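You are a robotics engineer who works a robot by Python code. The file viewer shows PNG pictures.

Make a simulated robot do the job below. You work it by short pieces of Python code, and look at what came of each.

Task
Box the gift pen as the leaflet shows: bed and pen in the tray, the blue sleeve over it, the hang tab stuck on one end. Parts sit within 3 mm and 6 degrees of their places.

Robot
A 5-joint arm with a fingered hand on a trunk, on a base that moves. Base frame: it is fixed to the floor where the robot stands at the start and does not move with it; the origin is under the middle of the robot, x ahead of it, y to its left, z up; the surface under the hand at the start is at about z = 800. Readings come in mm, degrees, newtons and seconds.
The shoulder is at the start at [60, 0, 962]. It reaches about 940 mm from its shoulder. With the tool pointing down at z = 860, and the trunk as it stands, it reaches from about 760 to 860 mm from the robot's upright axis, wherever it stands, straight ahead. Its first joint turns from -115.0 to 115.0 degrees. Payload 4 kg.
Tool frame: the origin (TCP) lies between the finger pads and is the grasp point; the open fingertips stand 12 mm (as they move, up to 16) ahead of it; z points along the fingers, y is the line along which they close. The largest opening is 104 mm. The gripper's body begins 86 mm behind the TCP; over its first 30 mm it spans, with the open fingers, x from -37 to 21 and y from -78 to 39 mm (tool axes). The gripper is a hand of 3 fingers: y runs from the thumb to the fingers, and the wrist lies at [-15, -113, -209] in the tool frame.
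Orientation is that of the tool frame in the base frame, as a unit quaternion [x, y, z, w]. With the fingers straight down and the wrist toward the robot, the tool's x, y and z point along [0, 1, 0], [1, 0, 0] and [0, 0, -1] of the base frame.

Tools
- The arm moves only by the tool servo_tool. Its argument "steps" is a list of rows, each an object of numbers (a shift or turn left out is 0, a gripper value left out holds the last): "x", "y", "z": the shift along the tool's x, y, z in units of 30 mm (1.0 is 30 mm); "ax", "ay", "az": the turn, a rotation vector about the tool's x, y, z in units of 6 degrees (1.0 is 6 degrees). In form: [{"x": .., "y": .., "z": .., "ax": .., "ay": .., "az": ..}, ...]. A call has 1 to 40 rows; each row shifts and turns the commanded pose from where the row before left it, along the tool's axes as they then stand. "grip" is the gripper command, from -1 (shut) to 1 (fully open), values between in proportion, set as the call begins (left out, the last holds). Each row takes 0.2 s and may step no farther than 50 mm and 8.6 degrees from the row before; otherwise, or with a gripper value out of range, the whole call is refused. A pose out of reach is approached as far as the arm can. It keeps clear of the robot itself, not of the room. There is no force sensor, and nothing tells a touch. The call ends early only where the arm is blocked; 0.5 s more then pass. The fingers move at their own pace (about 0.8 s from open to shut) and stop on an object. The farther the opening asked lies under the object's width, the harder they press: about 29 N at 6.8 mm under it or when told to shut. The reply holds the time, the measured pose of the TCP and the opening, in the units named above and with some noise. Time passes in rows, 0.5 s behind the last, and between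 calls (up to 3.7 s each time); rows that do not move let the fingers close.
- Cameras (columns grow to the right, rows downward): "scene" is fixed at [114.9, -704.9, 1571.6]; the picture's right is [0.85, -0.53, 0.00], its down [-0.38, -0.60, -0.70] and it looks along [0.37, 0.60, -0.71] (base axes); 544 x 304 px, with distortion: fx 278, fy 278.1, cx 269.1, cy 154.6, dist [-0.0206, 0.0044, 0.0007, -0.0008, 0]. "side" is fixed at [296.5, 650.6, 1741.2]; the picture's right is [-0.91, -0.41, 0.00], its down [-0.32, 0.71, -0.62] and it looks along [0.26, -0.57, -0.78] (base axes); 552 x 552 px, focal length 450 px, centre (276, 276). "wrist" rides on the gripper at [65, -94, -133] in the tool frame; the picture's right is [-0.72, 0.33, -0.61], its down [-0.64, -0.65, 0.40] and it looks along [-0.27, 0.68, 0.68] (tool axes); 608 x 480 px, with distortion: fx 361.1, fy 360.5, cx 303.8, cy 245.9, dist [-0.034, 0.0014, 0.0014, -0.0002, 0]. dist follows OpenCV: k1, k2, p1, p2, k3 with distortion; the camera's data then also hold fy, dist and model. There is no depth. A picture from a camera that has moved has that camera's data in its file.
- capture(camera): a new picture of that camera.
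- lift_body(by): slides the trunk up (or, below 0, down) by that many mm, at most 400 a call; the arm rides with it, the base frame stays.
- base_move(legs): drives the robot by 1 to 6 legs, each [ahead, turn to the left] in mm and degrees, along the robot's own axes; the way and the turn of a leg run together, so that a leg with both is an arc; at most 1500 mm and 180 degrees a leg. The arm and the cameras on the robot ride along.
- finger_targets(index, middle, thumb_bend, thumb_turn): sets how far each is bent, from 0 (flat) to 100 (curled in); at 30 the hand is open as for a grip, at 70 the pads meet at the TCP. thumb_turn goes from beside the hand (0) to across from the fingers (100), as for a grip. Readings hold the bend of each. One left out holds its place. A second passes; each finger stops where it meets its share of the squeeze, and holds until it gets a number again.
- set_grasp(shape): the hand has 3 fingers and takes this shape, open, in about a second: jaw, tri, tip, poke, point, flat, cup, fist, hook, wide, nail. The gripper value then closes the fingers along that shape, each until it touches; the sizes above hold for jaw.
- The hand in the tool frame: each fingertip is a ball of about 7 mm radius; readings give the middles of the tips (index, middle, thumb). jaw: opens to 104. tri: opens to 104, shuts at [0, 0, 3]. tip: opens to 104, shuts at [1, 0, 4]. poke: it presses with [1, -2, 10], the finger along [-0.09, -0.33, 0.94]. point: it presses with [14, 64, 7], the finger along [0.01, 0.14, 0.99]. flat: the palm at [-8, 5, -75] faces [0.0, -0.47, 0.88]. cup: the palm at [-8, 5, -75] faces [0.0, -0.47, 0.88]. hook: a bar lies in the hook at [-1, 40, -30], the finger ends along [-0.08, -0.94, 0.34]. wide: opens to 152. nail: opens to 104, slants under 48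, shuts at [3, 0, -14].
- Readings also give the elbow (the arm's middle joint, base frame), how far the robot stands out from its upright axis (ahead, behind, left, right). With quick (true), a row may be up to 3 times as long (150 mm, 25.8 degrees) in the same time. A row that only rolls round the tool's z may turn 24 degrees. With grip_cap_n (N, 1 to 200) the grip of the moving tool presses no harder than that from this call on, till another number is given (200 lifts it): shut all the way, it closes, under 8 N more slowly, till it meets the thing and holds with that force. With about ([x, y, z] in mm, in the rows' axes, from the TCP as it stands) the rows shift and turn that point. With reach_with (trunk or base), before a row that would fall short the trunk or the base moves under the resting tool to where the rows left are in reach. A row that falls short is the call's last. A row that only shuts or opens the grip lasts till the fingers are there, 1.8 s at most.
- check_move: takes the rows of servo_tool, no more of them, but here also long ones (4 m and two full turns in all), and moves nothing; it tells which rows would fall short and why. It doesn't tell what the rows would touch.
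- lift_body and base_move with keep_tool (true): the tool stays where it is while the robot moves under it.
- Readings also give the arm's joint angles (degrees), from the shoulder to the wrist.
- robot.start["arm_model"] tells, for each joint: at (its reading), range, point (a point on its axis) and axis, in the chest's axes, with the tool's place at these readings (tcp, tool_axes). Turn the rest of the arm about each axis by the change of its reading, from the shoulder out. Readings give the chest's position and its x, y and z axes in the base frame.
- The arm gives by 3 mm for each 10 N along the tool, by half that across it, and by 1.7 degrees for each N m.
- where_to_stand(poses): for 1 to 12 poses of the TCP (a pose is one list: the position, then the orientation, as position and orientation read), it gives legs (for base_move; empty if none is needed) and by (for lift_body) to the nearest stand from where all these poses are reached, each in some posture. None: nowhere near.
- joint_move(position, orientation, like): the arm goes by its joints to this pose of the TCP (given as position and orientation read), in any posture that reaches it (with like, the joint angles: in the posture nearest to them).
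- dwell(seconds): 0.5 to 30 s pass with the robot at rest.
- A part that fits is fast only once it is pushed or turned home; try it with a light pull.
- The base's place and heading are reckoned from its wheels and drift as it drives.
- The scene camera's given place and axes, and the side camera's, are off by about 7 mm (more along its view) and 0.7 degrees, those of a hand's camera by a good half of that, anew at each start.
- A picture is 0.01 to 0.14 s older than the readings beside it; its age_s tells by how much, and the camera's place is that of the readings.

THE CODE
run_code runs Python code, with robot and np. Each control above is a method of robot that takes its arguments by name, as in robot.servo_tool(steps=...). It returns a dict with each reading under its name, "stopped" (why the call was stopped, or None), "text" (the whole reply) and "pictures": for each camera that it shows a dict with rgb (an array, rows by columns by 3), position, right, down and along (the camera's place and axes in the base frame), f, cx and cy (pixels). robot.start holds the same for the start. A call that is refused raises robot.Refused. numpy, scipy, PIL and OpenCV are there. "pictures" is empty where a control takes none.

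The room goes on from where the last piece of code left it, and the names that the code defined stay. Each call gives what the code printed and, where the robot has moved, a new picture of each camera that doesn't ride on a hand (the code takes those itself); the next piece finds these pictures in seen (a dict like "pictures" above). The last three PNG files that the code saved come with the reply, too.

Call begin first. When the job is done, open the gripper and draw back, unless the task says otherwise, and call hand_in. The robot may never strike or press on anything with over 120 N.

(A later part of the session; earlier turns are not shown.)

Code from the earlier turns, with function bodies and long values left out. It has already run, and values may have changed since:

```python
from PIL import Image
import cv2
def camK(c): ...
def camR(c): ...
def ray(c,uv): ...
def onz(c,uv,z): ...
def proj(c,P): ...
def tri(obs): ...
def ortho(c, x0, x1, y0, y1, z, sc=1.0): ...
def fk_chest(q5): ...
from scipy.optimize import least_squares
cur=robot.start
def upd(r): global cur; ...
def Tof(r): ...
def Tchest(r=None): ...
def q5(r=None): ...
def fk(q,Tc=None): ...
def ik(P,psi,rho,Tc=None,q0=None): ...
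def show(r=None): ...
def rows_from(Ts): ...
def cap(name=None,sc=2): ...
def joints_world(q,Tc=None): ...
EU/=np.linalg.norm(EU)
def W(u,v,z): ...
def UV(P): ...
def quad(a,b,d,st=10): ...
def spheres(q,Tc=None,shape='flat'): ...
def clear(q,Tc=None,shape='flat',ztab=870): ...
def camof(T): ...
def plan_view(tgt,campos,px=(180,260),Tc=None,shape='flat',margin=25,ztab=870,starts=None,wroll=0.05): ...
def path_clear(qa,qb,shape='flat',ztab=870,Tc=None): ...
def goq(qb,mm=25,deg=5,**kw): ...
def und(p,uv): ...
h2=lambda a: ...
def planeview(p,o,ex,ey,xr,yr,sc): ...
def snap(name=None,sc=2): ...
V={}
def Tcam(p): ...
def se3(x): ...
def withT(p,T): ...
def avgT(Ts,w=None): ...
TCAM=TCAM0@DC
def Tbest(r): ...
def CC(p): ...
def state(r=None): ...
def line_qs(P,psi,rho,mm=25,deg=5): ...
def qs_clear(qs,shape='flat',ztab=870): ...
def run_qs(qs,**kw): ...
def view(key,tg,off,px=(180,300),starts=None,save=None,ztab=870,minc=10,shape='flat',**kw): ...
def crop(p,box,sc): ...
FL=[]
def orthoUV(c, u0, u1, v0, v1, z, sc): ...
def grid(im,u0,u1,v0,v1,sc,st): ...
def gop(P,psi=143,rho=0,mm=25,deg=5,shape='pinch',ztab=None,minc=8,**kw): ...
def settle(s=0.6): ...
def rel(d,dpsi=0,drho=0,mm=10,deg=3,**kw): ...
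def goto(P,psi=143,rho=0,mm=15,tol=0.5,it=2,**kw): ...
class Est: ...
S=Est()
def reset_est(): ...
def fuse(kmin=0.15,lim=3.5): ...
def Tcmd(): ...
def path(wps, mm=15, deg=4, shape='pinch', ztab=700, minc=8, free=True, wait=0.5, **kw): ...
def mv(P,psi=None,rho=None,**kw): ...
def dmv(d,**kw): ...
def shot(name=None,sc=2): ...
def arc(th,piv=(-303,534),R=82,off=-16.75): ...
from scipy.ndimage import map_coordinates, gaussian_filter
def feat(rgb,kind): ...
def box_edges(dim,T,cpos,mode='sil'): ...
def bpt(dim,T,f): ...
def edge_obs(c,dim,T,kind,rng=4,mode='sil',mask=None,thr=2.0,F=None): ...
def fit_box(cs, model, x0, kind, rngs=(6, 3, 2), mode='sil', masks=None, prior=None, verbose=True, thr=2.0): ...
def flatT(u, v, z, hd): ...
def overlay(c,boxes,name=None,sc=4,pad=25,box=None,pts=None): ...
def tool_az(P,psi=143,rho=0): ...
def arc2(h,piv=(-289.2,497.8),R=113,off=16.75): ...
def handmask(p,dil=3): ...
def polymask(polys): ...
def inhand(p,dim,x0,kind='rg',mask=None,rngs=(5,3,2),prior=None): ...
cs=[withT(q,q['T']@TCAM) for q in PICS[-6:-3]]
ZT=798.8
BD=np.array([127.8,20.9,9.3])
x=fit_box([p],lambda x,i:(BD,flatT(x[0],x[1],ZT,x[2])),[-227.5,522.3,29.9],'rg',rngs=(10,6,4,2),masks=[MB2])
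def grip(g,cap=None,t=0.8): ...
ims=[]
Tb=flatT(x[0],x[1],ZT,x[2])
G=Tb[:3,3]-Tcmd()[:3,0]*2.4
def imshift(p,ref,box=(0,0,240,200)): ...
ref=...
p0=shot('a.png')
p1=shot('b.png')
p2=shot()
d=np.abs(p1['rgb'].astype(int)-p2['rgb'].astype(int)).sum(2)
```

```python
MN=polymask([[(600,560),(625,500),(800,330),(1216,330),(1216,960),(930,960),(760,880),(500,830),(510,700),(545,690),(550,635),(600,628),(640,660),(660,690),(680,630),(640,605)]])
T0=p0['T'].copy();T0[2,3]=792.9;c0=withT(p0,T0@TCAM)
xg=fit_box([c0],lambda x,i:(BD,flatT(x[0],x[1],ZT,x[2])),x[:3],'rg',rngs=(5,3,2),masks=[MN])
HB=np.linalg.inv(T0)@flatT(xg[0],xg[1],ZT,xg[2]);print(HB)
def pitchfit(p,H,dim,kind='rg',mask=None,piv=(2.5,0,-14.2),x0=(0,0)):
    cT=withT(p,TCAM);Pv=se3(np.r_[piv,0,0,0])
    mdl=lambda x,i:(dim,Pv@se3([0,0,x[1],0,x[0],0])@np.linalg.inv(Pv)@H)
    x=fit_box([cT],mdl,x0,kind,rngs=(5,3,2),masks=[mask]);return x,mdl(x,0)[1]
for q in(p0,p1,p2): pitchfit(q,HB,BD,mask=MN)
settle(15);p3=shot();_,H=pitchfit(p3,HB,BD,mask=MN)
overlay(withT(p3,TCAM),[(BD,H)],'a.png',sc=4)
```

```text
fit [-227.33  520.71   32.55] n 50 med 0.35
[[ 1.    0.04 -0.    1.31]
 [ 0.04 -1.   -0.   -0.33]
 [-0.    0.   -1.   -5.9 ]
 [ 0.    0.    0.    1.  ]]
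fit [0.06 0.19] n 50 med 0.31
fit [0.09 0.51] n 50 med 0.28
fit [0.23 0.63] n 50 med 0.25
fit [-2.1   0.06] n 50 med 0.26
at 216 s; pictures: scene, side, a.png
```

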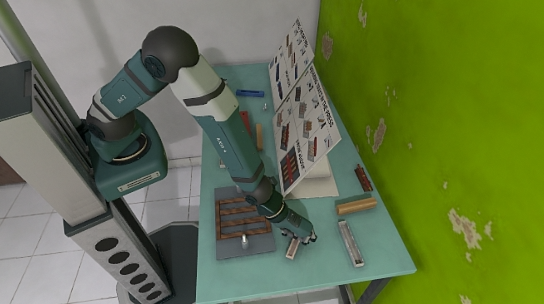

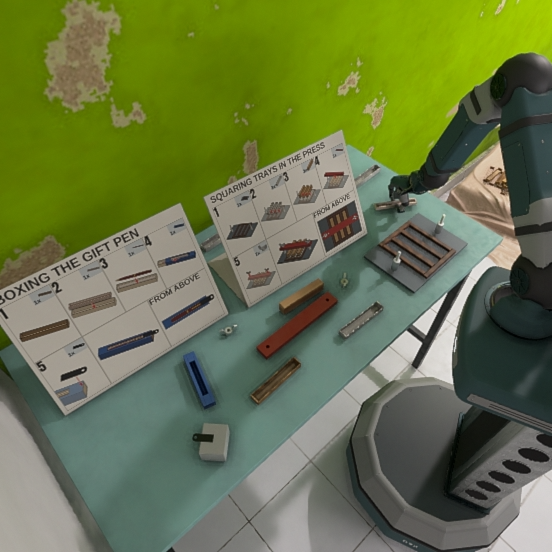

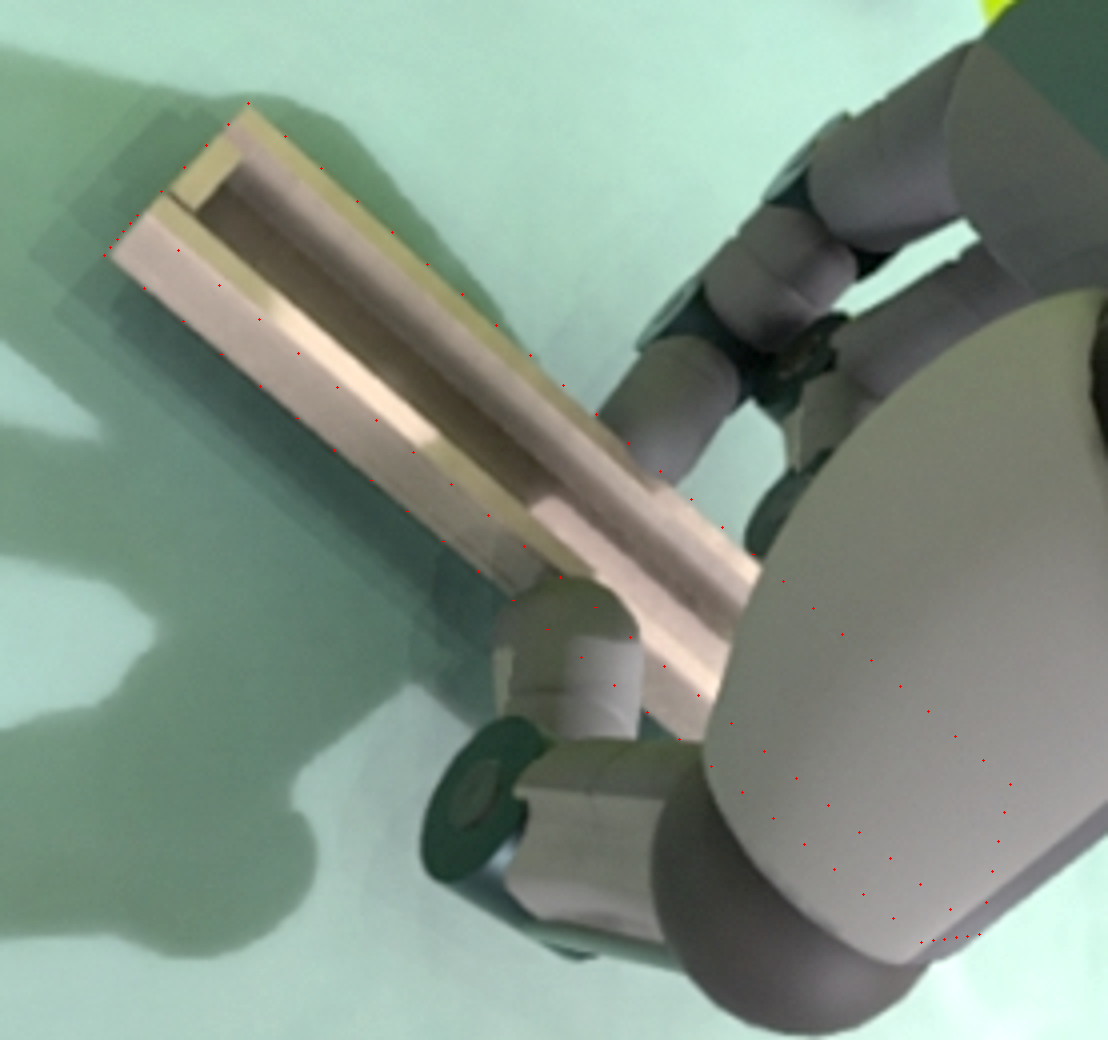

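```python
def yawfit(p,H,dim,kind='rg',mask=None,piv=(2.5,0,-14.2),x0=(0,0,0)):
    cT=withT(p,TCAM);Pv=se3(np.r_[piv,0,0,0])
    mdl=lambda x,i:(dim,Pv@se3([x[2],x[1],0,0,0,x[0]])@np.linalg.inv(Pv)@H)
    x=fit_box([cT],mdl,x0,kind,rngs=(7,4,2),masks=[mask]);return x,mdl(x,0)[1]
ps=[p2,p3]
for i in range(2):
    settle(10);ps.append(shot())
for q in ps: yawfit(q,HB,BD,mask=MN)
print(cur['fingertips'],cur['finger_gap'])
def enh(im,g=0.8):
    im=np.array(im).astype(float);return (255*np.clip(im/np.percentile(im,99.5),0,1)**g).astype(np.uint8)
ims=[enh(crop(q,(140,180,360,400),3)) for q in ps]
Image.fromarray(np.vstack([np.hstack(ims[:2]),np.hstack(ims[2:])])).save('a.png')
```

```text
fit [ 0.12 -0.36  0.01] n 50 med 0.33
fit [-1.29 -0.11 -0.2 ] n 50 med 0.27
fit [-1.07 -0.74 -0.06] n 50 med 0.28
fit [-0.8  -0.05  0.19] n 50 med 0.3
[[2.6, 15.3, -13.0], [-8.4, -3.2, -56.5], [3.1, -16.7, -14.6]] 15.3
at 236 s; pictures: scene, side, a.png
```

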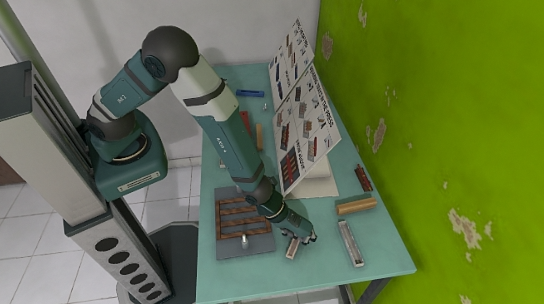

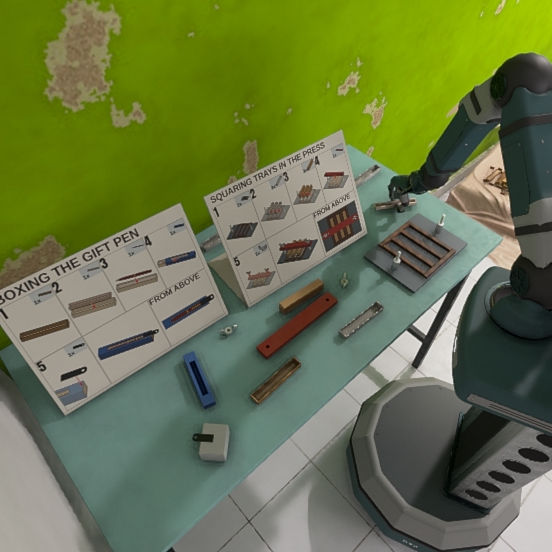

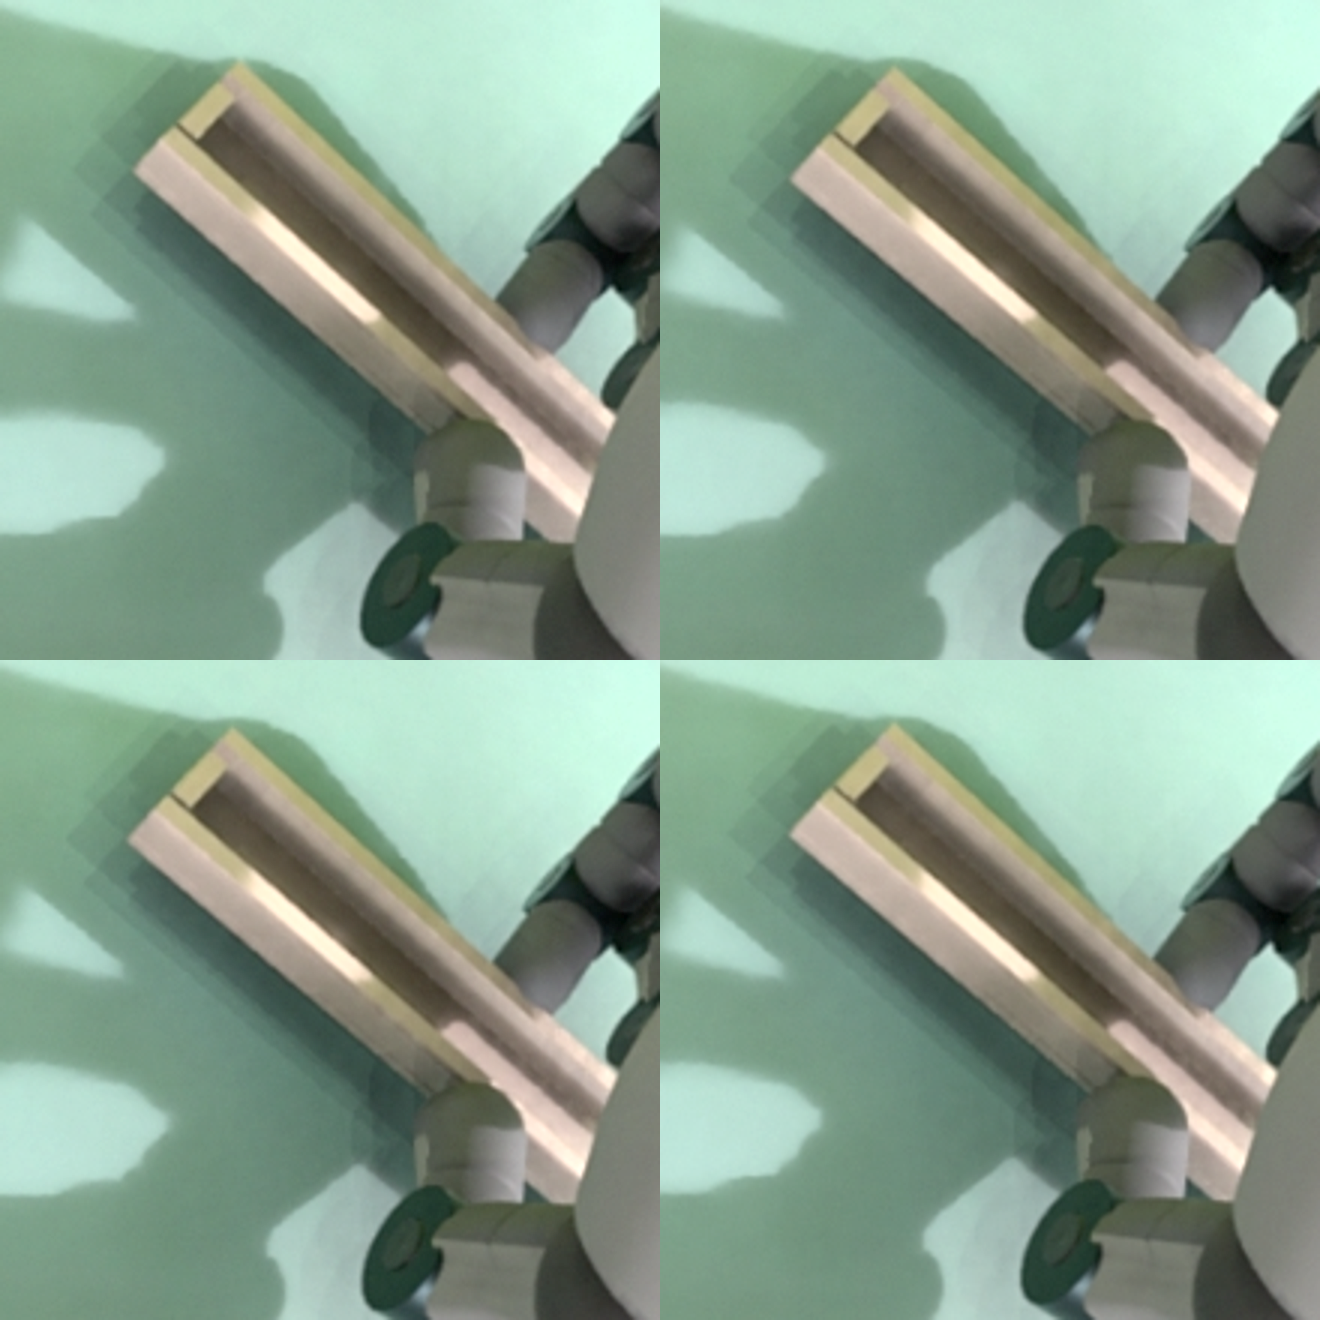

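```python
dmv([0,0,150],mm=12)
a=np.radians(-75);mv([60+470*np.cos(a),470*np.sin(a),980],mm=20)
p=shot('b.png',1);yawfit(p,HB,BD,mask=MN,x0=(-1,0,0))
B=(-900,1100,-1300,500)
ims=[grid(orthoUV(x_,*B,0,0.27),*B,0.27,200) for x_ in [robot.start['pictures']['scene'],CC(V['d']),CC(FL[2])]]
Image.fromarray(np.hstack(ims)).save('a.png');show()
```

```text
fit [-1.5  -0.09 -0.27] n 39 med 0.37
t 242.7 P [180.5, -454.3, 980.2] q [ 76.9  10.6 129.3   3.   -0.1] psi 142.9 gap 16.2 base [0.6, 1.9, 0.1] chest [-0.6, -0.9, 1110.1]
at 243 s; pictures: scene, side, b.png, a.png
```

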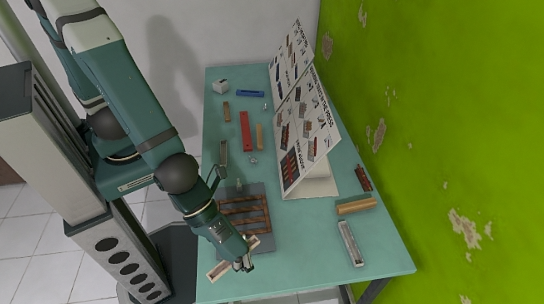

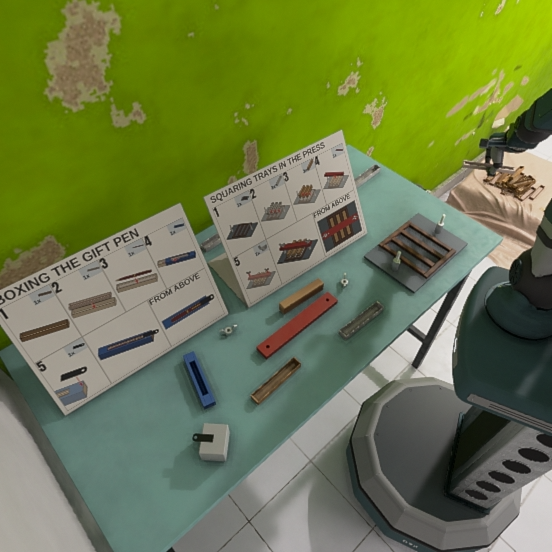

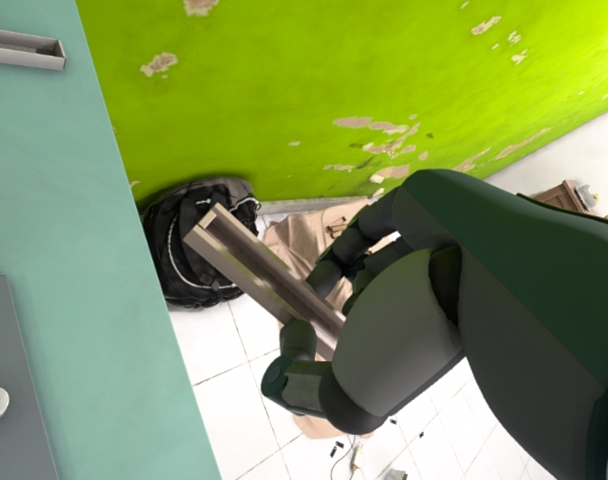

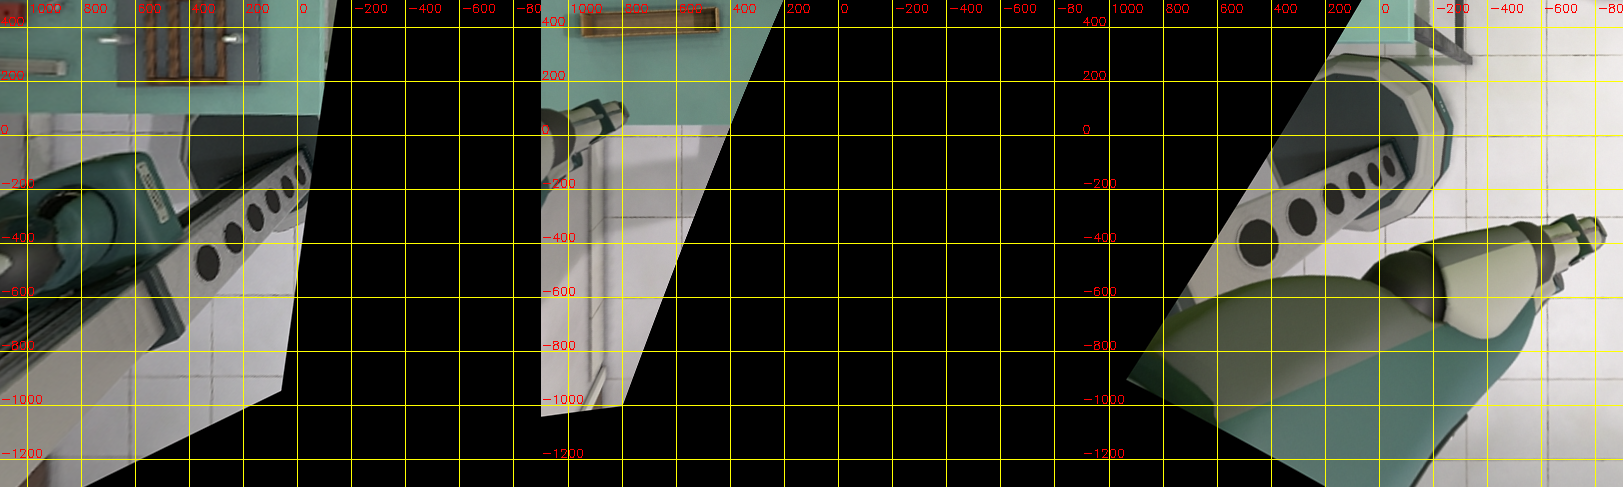

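```python
def base(legs,**kw):
    r=upd(robot.base_move(legs=legs,**kw));upd(robot.dwell(seconds=0.7));reset_est()
    b=cur['robot x, y, heading'];print('base',b,'uv',UV(np.array(b[:2])),'hd from +u',round(b[2]-np.degrees(np.arctan2(EU[1],EU[0])),2),'chest',cur['chest position'],'shoulder',UV((S.Tc@[60,0,0,1])[:3]));return r
def polar(az,r,z):
    a=np.radians(az);P=(S.Tc@[60+r*np.cos(a),r*np.sin(a),0,1])[:3];P[2]=z;return P
mv(polar(-56,500,960),mm=20)
base([[-150,0],[0,66.3]])
mv(polar(-86,480,960),mm=20)
base([[390,0]])
p=shot('a.png');yawfit(p,HB,BD,mask=MN,x0=(-1,0,0));print(tool_az(W(420,335,820)))
```

```text
base [-151.2, 1.4, 64.2] uv [ -59.48 -139.02] hd from +u -2.11 chest [-152.1, -0.2, 1109.7] shoulder [  -1.35 -137.06 1109.7 ]
base [14.1, 356.4, 64.9] uv [ 332.02 -130.31] hd from +u -1.41 chest [16.2, 354.7, 1110.6] shoulder [ 391.29 -126.24 1110.6 ]
fit [-1.65  0.24 -0.22] n 50 med 0.24
-1.6890092235552125
at 257 s; pictures: scene, side, a.png
```

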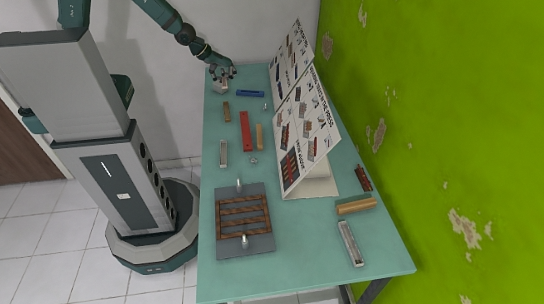

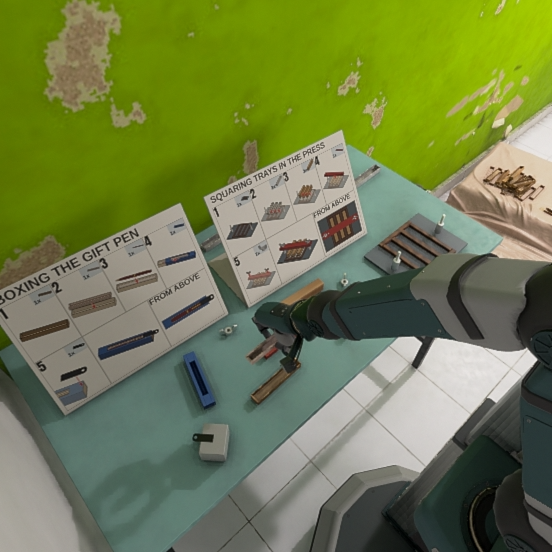

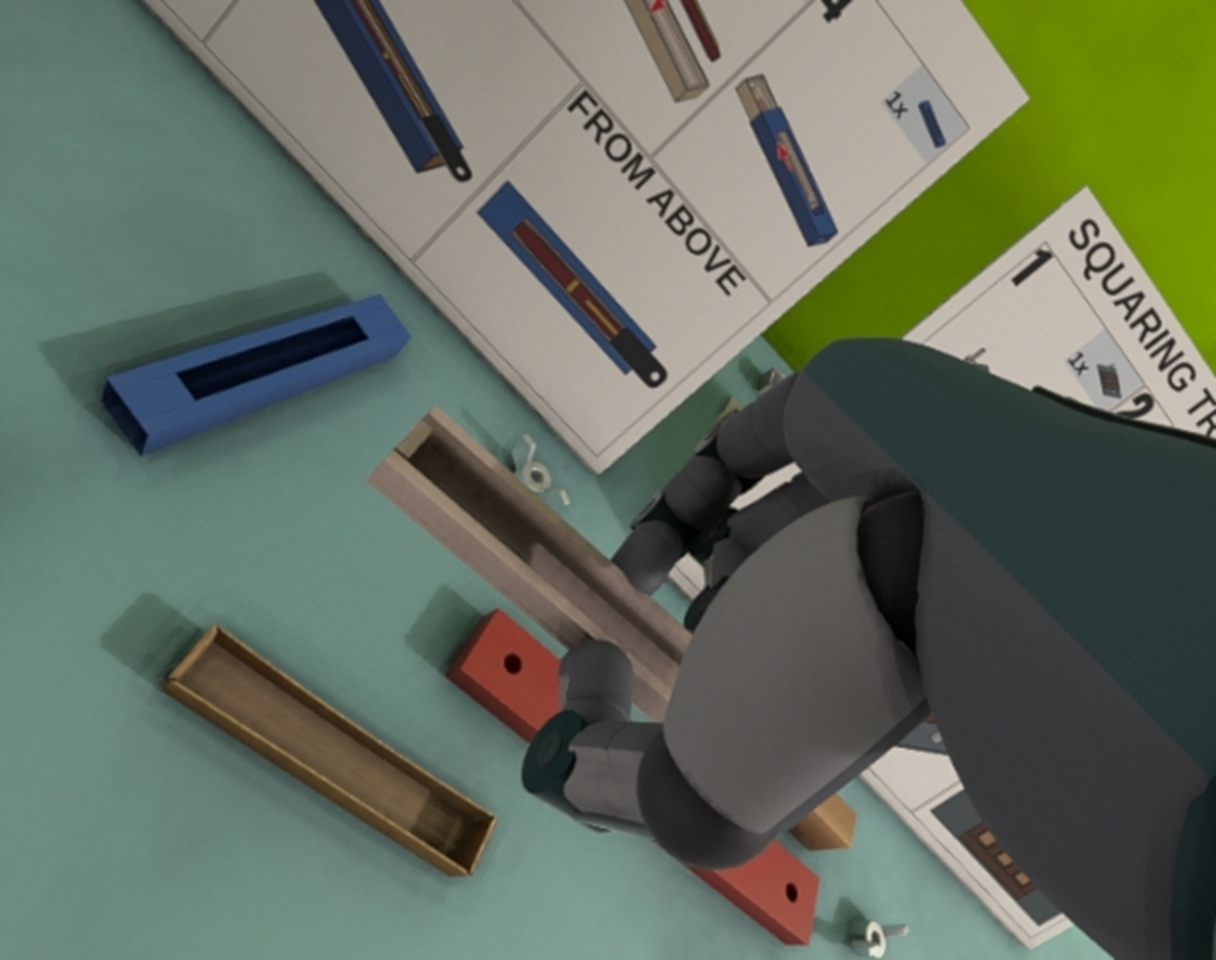

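```python
tv=[p]
for P in [W(410,350,900),W(400,355,865),W(385,370,850)]:
    mv(P,143,0);tv.append(shot())
MN2=MN|polymask([[(360,480),(435,395),(700,620),(700,740),(540,650)]])
xt=fit_box(tv,lambda x,i:(x[3:6],flatT(x[0],x[1],x[6],x[2])),[420,335,-2.3,135,24.2,16,799],'rg',rngs=(12,8,4,2),masks=[MN2]*4)
ims=[overlay(q,[(xt[3:6],flatT(xt[0],xt[1],xt[6],xt[2]))],'%s.png'%n,sc=4) for n,q in zip('abc',tv[1:])]
```

```text
fit [413.71 343.97  -1.44 135.8   22.83  19.54 794.27] n 387 med 0.26
at 262 s; pictures: scene, side, a.png, b.png, c.png
```

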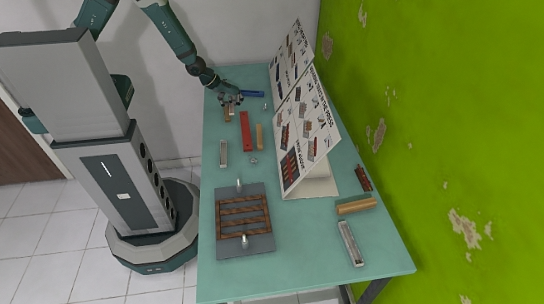

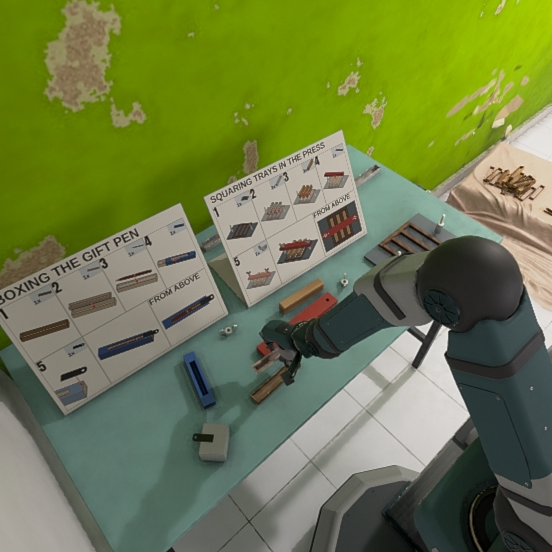

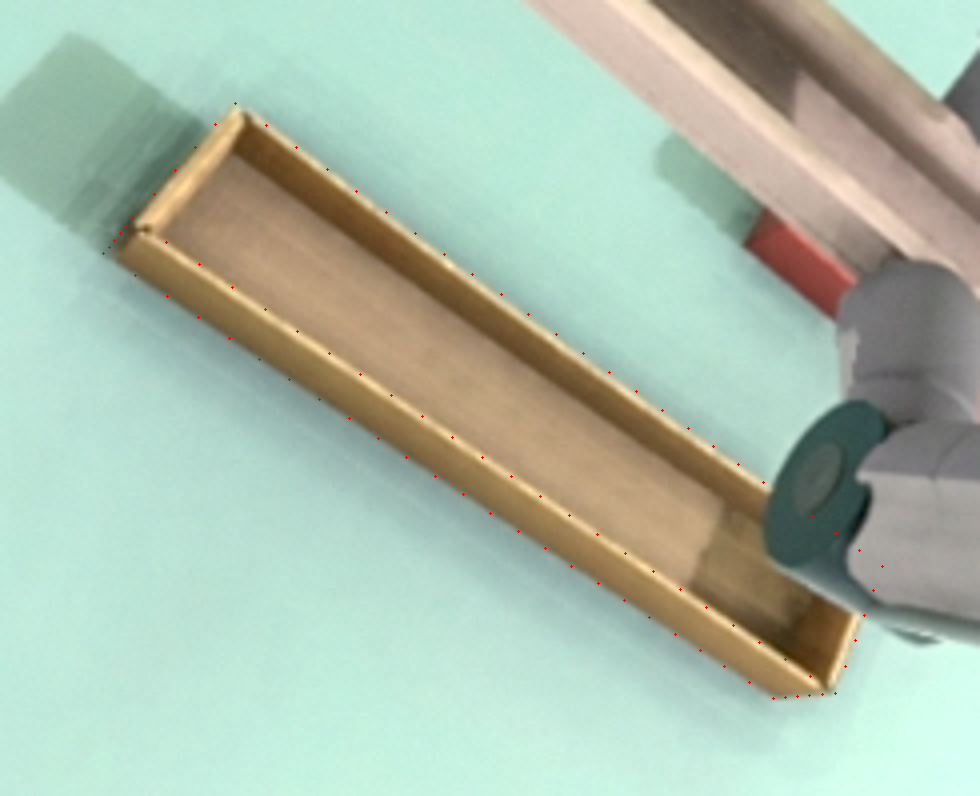

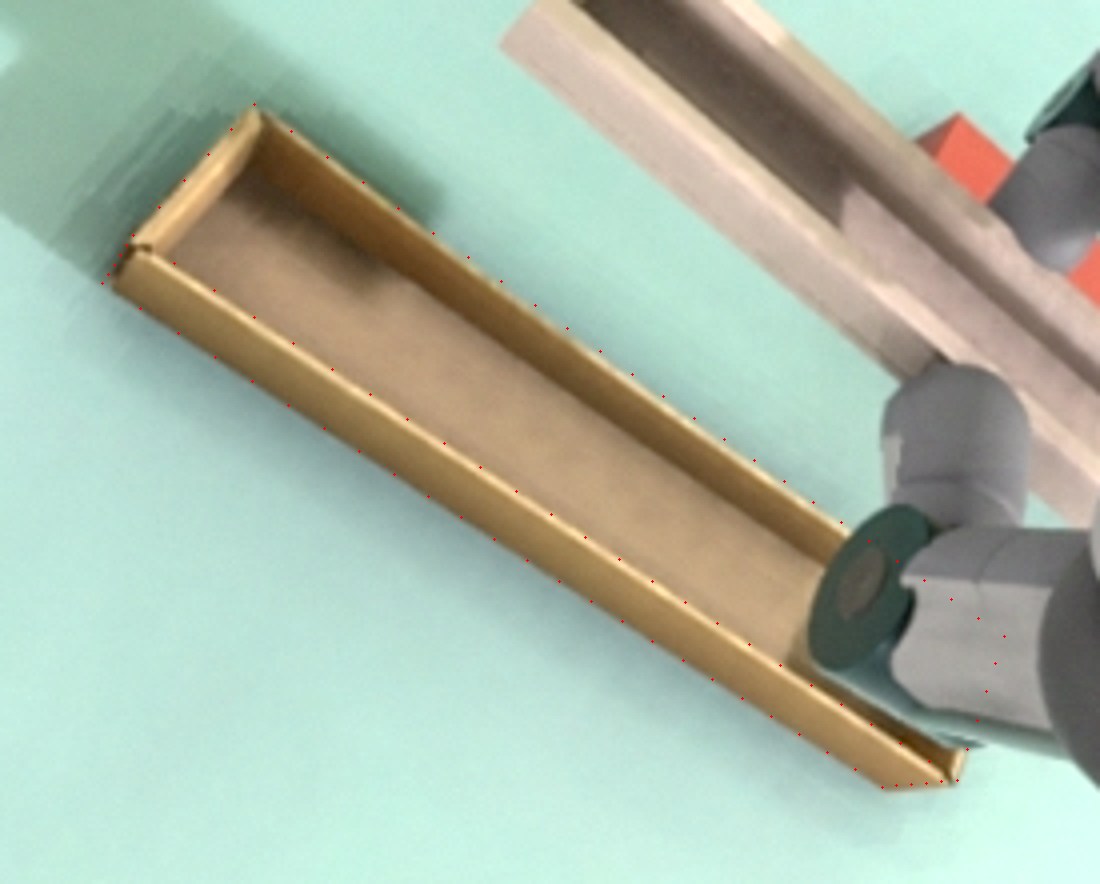

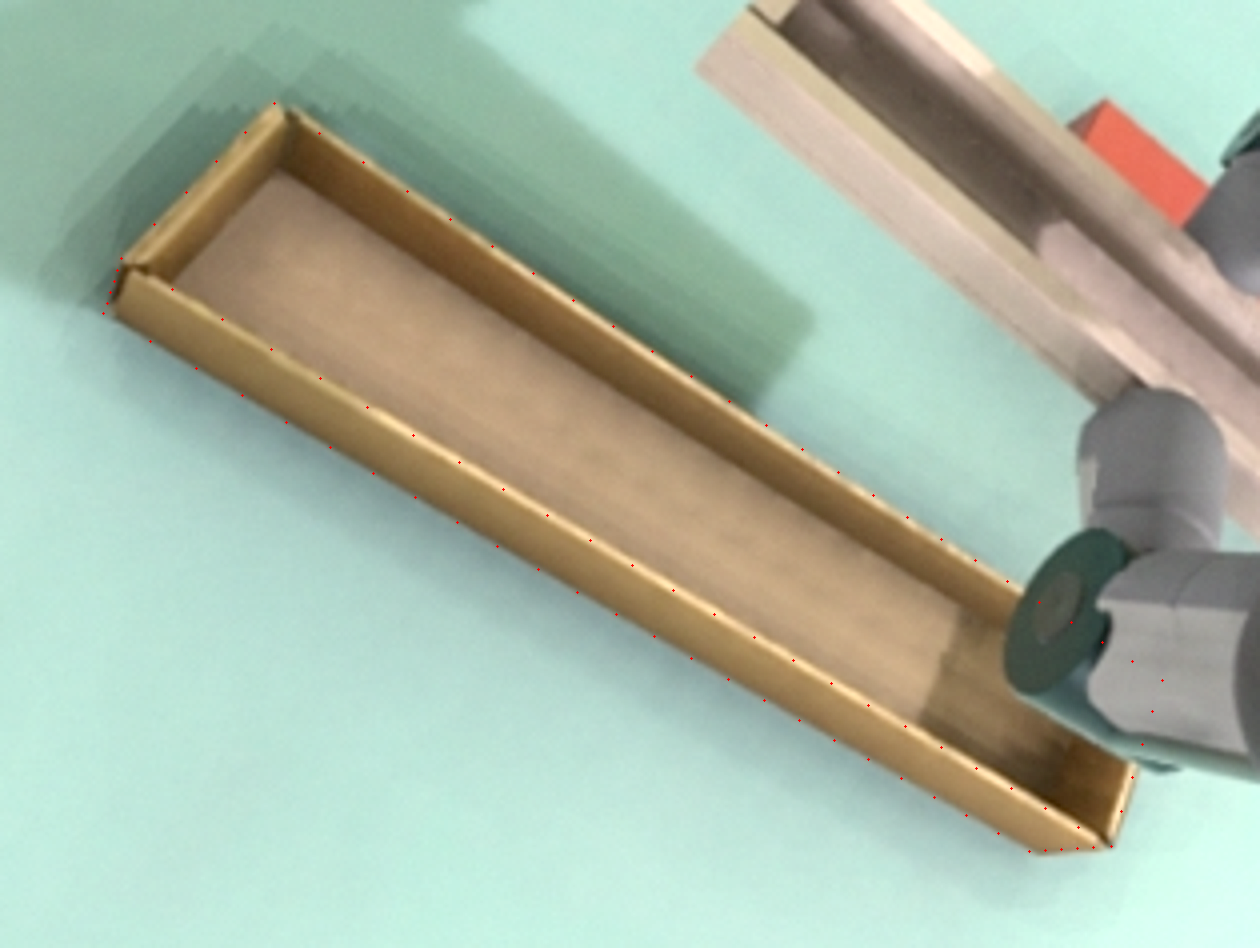

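```python
def ridge_obs(c,segs,F,rng=3,mask=None,thr=1.0,step=3,mode='ridge'):
    obs=[]
    for j,(A,B) in enumerate(segs):
        e=proj(c,[A,B]);ln=np.linalg.norm(e[1]-e[0])
        if ln<6: continue
        m=min(0.3,4/ln);ts=np.linspace(m,1-m,int(min(max(ln/step,5),40)));uv=proj(c,A+(B-A)*ts[:,None])
        d=(e[1]-e[0])/ln;n=np.array([d[1],-d[0]]);ss=np.arange(-rng,rng+.01,.25)
        for t,u in zip(ts,uv):
            if not(6<u[0]<601 and 6<u[1]<473): continue
            if mask is not None and mask[int(u[1]),int(u[0])]: continue
            f=lambda o:np.mean([map_coordinates(F,[u[1]+(ss+o)*n[1]+k*d[1],u[0]+(ss+o)*n[0]+k*d[0]],order=3,prefilter=False) for k in(-1,0,1)],0)
            g=f(0)-0.5*(f(1.6)+f(-1.6)) if mode=='ridge' else np.abs(f(.5)-f(-.5))
            k=np.argmax(g)
            if g[k]<thr or k<2 or k>len(ss)-3: continue
            lo_,hi_=max(0,k-4),min(len(ss),k+5);w=np.clip(g[lo_:hi_]-0.5*g[k],0,None)
            obs.append((j,t,u+n*(w@ss[lo_:hi_]/w.sum()),n))
    return obs
def fit_segs(cs,model,x0,ch=lambda a:a[...,0].astype(float),rngs=(4,2.5,1.5),masks=None,prior=None,mode='ridge',thr=2.0,verbose=True):
    x=np.array(x0,float);Fs=[ch(c['rgb']) for c in cs]
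    for rng in rngs:
        O=[[np.array(z) for z in zip(*ridge_obs(c,model(x,i),Fs[i],rng,None if masks is None else masks[i],thr,mode=mode))] for i,c in enumerate(cs)]
        def res(x):
            r=[]
            for i,(c,o) in enumerate(zip(cs,O)):
                if not len(o): continue
                sg=np.array(model(x,i));Pp=sg[o[0],0]+(sg[o[0],1]-sg[o[0],0])*o[1][:,None]
                r.append(((proj(c,Pp)-o[2])*o[3]).sum(1))
            return np.concatenate(r+([prior(x)] if prior else []))
        o=least_squares(res,x,loss='cauchy',f_scale=0.5);x=o.x
    if verbose: print('segs',x,'n',len(o.fun),'med',np.round(np.median(np.abs(o.fun)),2))
    return x
def rect(T,L,Wd,z=0):
    c=[(T@[a*L/2,b*Wd/2,z,1])[:3] for a,b in[(1,1),(1,-1),(-1,-1),(-1,1)]];return [(c[i],c[(i+1)%4]) for i in range(4)]
def draw_segs(c,segs,name=None,sc=4,pad=25,box=None):
    P_=np.vstack([A+(B-A)*np.linspace(0,1,max(3,int(np.linalg.norm(B-A)/5)))[:,None] for A,B in segs]);uv=proj(c,P_)
    if box is None:
        x0,y0=np.clip(uv.min(0)-pad,0,[600,470]).astype(int);x1,y1=np.clip(uv.max(0)+pad,10,[608,480]).astype(int)
    else: x0,y0,x1,y1=box
    im=enh(crop(c,(x0,y0,x1,y1),sc))
    for u in (uv+.5-[x0,y0])*sc-.5: cv2.circle(im,(int(round(u[0])),int(round(u[1]))),1,(255,0,0),-1)
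    if name: Image.fromarray(im).save(name)
    return im
xr=fit_segs(tv,lambda x,i:rect(flatT(x[0],x[1],x[5],x[2]),x[3],x[4]),[413.7,343.5,-1.44,133.5,22,814],masks=[MN2]*4)
for q in tv: fit_segs([q],lambda x,i:rect(flatT(x[0],x[1],xr[5],x[2]),x[3],x[4]),xr[:5],masks=[MN2])
draw_segs(tv[3],rect(flatT(xr[0],xr[1],xr[5],xr[2]),xr[3],xr[4]),'a.png');
cs=[CC(V[k]) for k in 'abcdef']
fit_segs(cs,lambda x,i:rect(flatT(x[0],x[1],x[5],x[2])@se3(np.r_[x[6+3*i:9+3*i],0,0,0]),x[3],x[4]),[420.2,334.8,-2.3,133.5,22.5,815]+[0]*18,prior=lambda x:x[6:]*2)
```

```text
segs [413.06 344.79  -1.53 134.8   22.67 810.32] n 299 med 0.28
segs [412.63 344.69  -1.48 133.89  22.58] n 98 med 0.19
segs [412.2  344.72  -1.44 133.88  22.5 ] n 79 med 0.21
Traceback (most recent call last):
  File "code44", line 45, in <module>
    for q in tv: fit_segs([q],lambda x,i:rect(flatT(x[0],x[1],xr[5],x[2]),x[3],x[4]),xr[:5],masks=[MN2])
                 ~~~~~~~~^^^^^^^^^^^^^^^^^^^^^^^^^^^^^^^^^^^^^^^^^^^^^^^^^^^^^^^^^^^^^^^^^^^^^^^^^^^^^^^
  File "code44", line 30, in fit_segs
    o=least_squares(res,x,loss='cauchy',f_scale=0.5);x=o.x
  File "code44", line 29, in res
    return np.concatenate(r+([prior(x)] if prior else []))
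           ~~~~~~~~~~~~~~^^^^^^^^^^^^^^^^^^^^^^^^^^^^^^^^^
ValueError: need at least one array to concatenate
at 262 s; pictures: none, as the robot has not moved
```

```python
S.cum=np.zeros(5)
def fuse(kmin=0.08,lim=3.5):
    if cur['position']==S.last: return
    S.last=cur['position']
    if np.linalg.norm(np.array(cur['chest position'])-S.Tc[:3,3])>3.5: print('chest moved',cur['chest position'],S.Tc[:3,3]);reset_est();return
    S.ch.append(Tchest(cur));S.Tc=avgT(S.ch)
    q=q5();Pm=avgT([Tof(cur),fk(q,S.Tc)])[:3,3];e=Pm-S.P
    if np.linalg.norm(e)>lim: print('big error',e);return e
    S.n+=1;k=max(kmin,1/S.n);d=k*np.r_[e,q[1:4].sum()-S.psi,q[4]-S.rho];S.cum=S.cum+d
    S.P=S.P+d[:3];S.psi+=d[3];S.rho+=d[4];S.q=ik(S.P,S.psi,S.rho,S.Tc,q)[0]
    return e
def shot(name=None,sc=2):
    p=cap(name,sc);p['T']=Tcmd();p['raw']=np.r_[S.P,S.psi,S.rho]-S.cum;p['q']=S.q.copy();return withT(p,p['T']@TCAM)
def refresh(p):
    v=p['raw']+S.cum;T=fk(ik(v[:3],v[3],v[4],S.Tc,p['q'])[0],S.Tc);p=dict(p);p['T']=T;return withT(p,T@TCAM)
tv=[]
for P in [W(370,375,845),W(385,385,880),W(440,360,900),W(400,370,940),W(370,340,890),W(385,372,845)]:
    mv(P,143,0);tv.append(shot());print(S.e,q5()[1:4].sum()-S.psi,q5()[4]-S.rho,cur['chest axes'][0])
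tv=[refresh(q) for q in tv]
xr=fit_segs(tv,lambda x,i:rect(flatT(x[0],x[1],x[5],x[2]),x[3],x[4]),[413.7,343.5,-1.44,133.5,22,814],masks=[MN2]*6,rngs=(6,4,2.5,1.5))
for q in tv:
    try: fit_segs([q],lambda x,i:rect(flatT(x[0],x[1],xr[5],x[2]),x[3],x[4]),xr[:5],masks=[MN2])
    except Exception as e: print(e)
draw_segs(tv[0],rect(flatT(xr[0],xr[1],xr[5],xr[2]),xr[3],xr[4]),'a.png');
draw_segs(tv[2],rect(flatT(xr[0],xr[1],xr[5],xr[2]),xr[3],xr[4]),'b.png');
```

```text
[-0.62 -0.2  -1.63] -0.07999999999998408 -0.08 [0.4242, 0.9056, 0.0]
[ 0.77 -1.73  1.27] 0.08333333333334281 0.08333333333333334 [0.4242, 0.9056, 0.0]
[-2.15 -0.49 -0.22] -0.08571428571428896 -0.08571428571428572 [0.4241, 0.9056, 0.0]
[-0.09 -0.13  0.43] -0.08750000000000568 -0.2625 [0.4242, 0.9056, 0.0]
[0.14 1.75 0.89] -0.08888888888890278 0.0 [0.4242, 0.9056, 0.0]
[-1.28  0.9   0.76] 0.0 0.09 [0.4242, 0.9056, 0.0]
segs [414.47 343.36  -1.35 132.02  21.97 815.28] n 352 med 0.28
segs [413.57 342.56  -1.41 132.37  22.08] n 84 med 0.22
segs [ 571.82  400.59   -3.54  181.12 -109.7 ] n 33 med 0.03
segs [414.44 343.97  -1.4  132.1   22.2 ] n 87 med 0.18
segs [414.21 343.37  -1.24 131.68  22.16] n 97 med 0.23
segs [ 253.98  348.5   -24.44 -202.24    0.32] n 4 med 0.02
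segs [413.29 343.36  -1.52 131.2   21.9 ] n 84 med 0.2
at 272 s; pictures: scene, side, a.png, b.png
```

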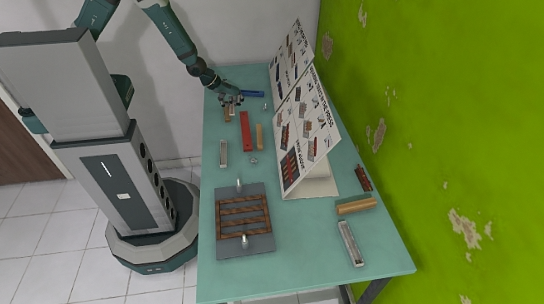

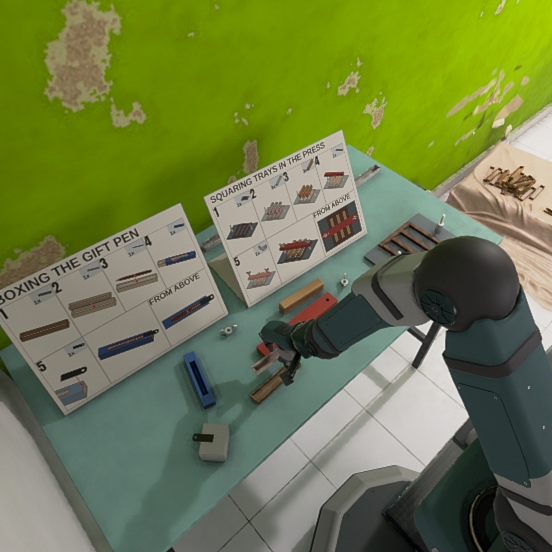

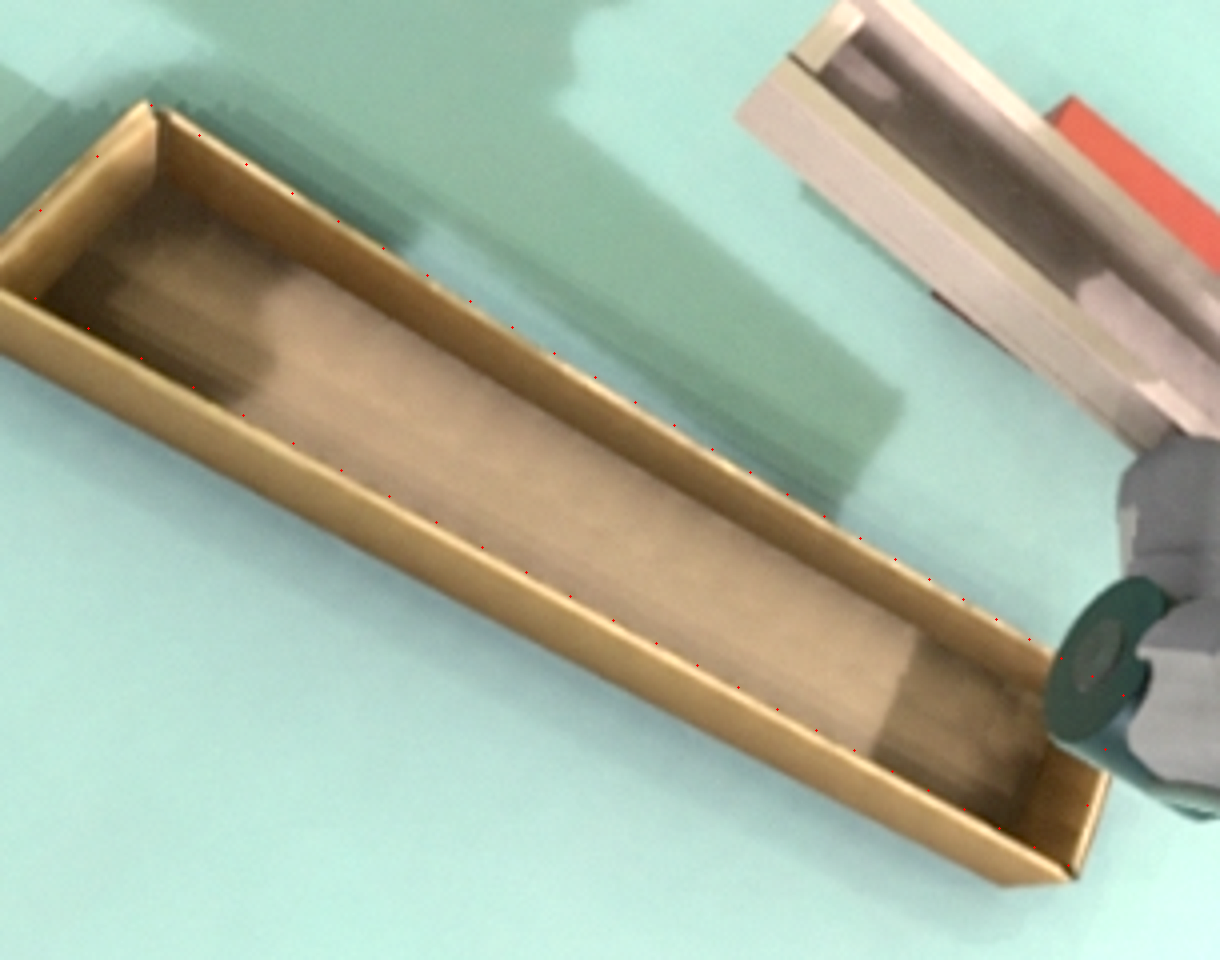

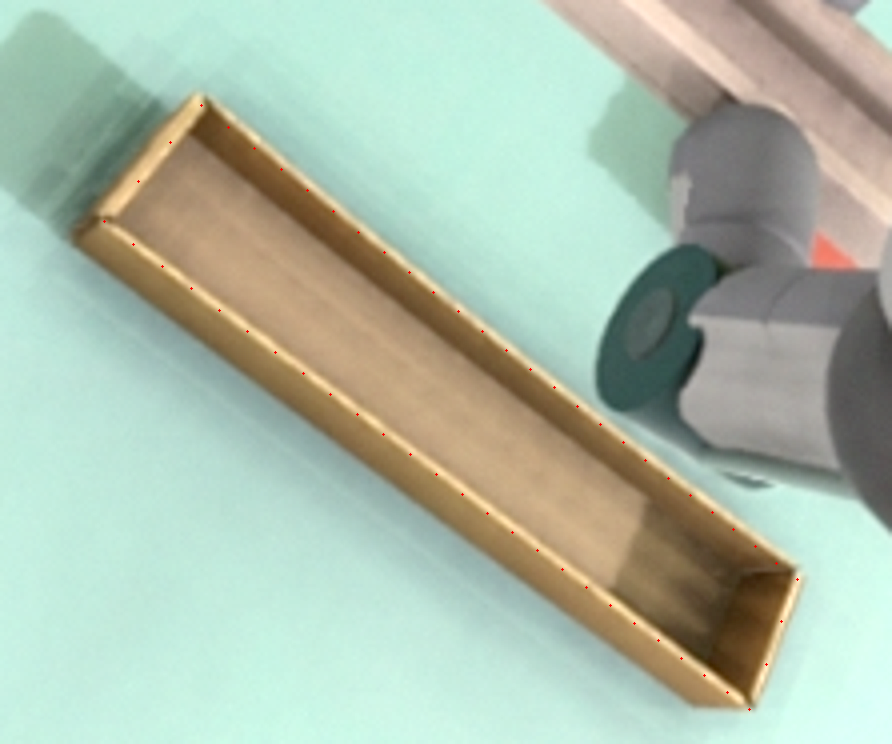

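```python
p=shot();yawfit(p,HB,BD,mask=MN,x0=(-1.5,0,0))
path([(W(410,282,850),143,0),(W(410,282,800),143,0)],mm=10)
ref=shot();yawfit(ref,HB,BD,mask=MN,x0=(-1.5,0,0))
for z in [796,795,794,793,792.3]:
    mv([S.P[0],S.P[1],z],free=False);p=shot();sh=imshift(p,ref,(230,120,380,200));ref=p;print(z,S.e,sh,end=' ');xy,H=yawfit(p,HB,BD,mask=MN,x0=(-1.5,0,0))
Image.fromarray(p['rgb']).resize((1216,960),Image.LANCZOS).save('a.png')
overlay(withT(p,TCAM),[(BD,H)],'b.png',sc=4)
mv([S.P[0],S.P[1],805],mm=4);p=shot();xy,H=yawfit(p,HB,BD,mask=MN,x0=(-1.5,0,0))
```

```text
fit [-2.13  0.35 -0.24] n 44 med 0.06
fit [-2.03 -0.07 -0.15] n 50 med 0.33
796 [-0.54 -0.59 -1.35] [ 4.1 -5. ] fit [-2.   -0.02 -0.15] n 50 med 0.28
795 [-0.54 -0.59 -0.35] [0.07 0.13] fit [-2.05 -0.04 -0.17] n 50 med 0.31
794 [-0.71 -0.91 -0.22] [ 0.84 -1.33] fit [-1.92  0.11 -0.18] n 49 med 0.36
793 [0.53 0.13 0.28] [1.68 0.96] fit [-1.92  0.26 -0.18] n 49 med 0.37
792.3 [0.25 0.29 0.68] [ 0.22 -0.43] fit [-1.82  0.26 -0.13] n 50 med 0.28
fit [-1.92 -0.09 -0.11] n 50 med 0.23
at 282 s; pictures: scene, side, a.png, b.png
```

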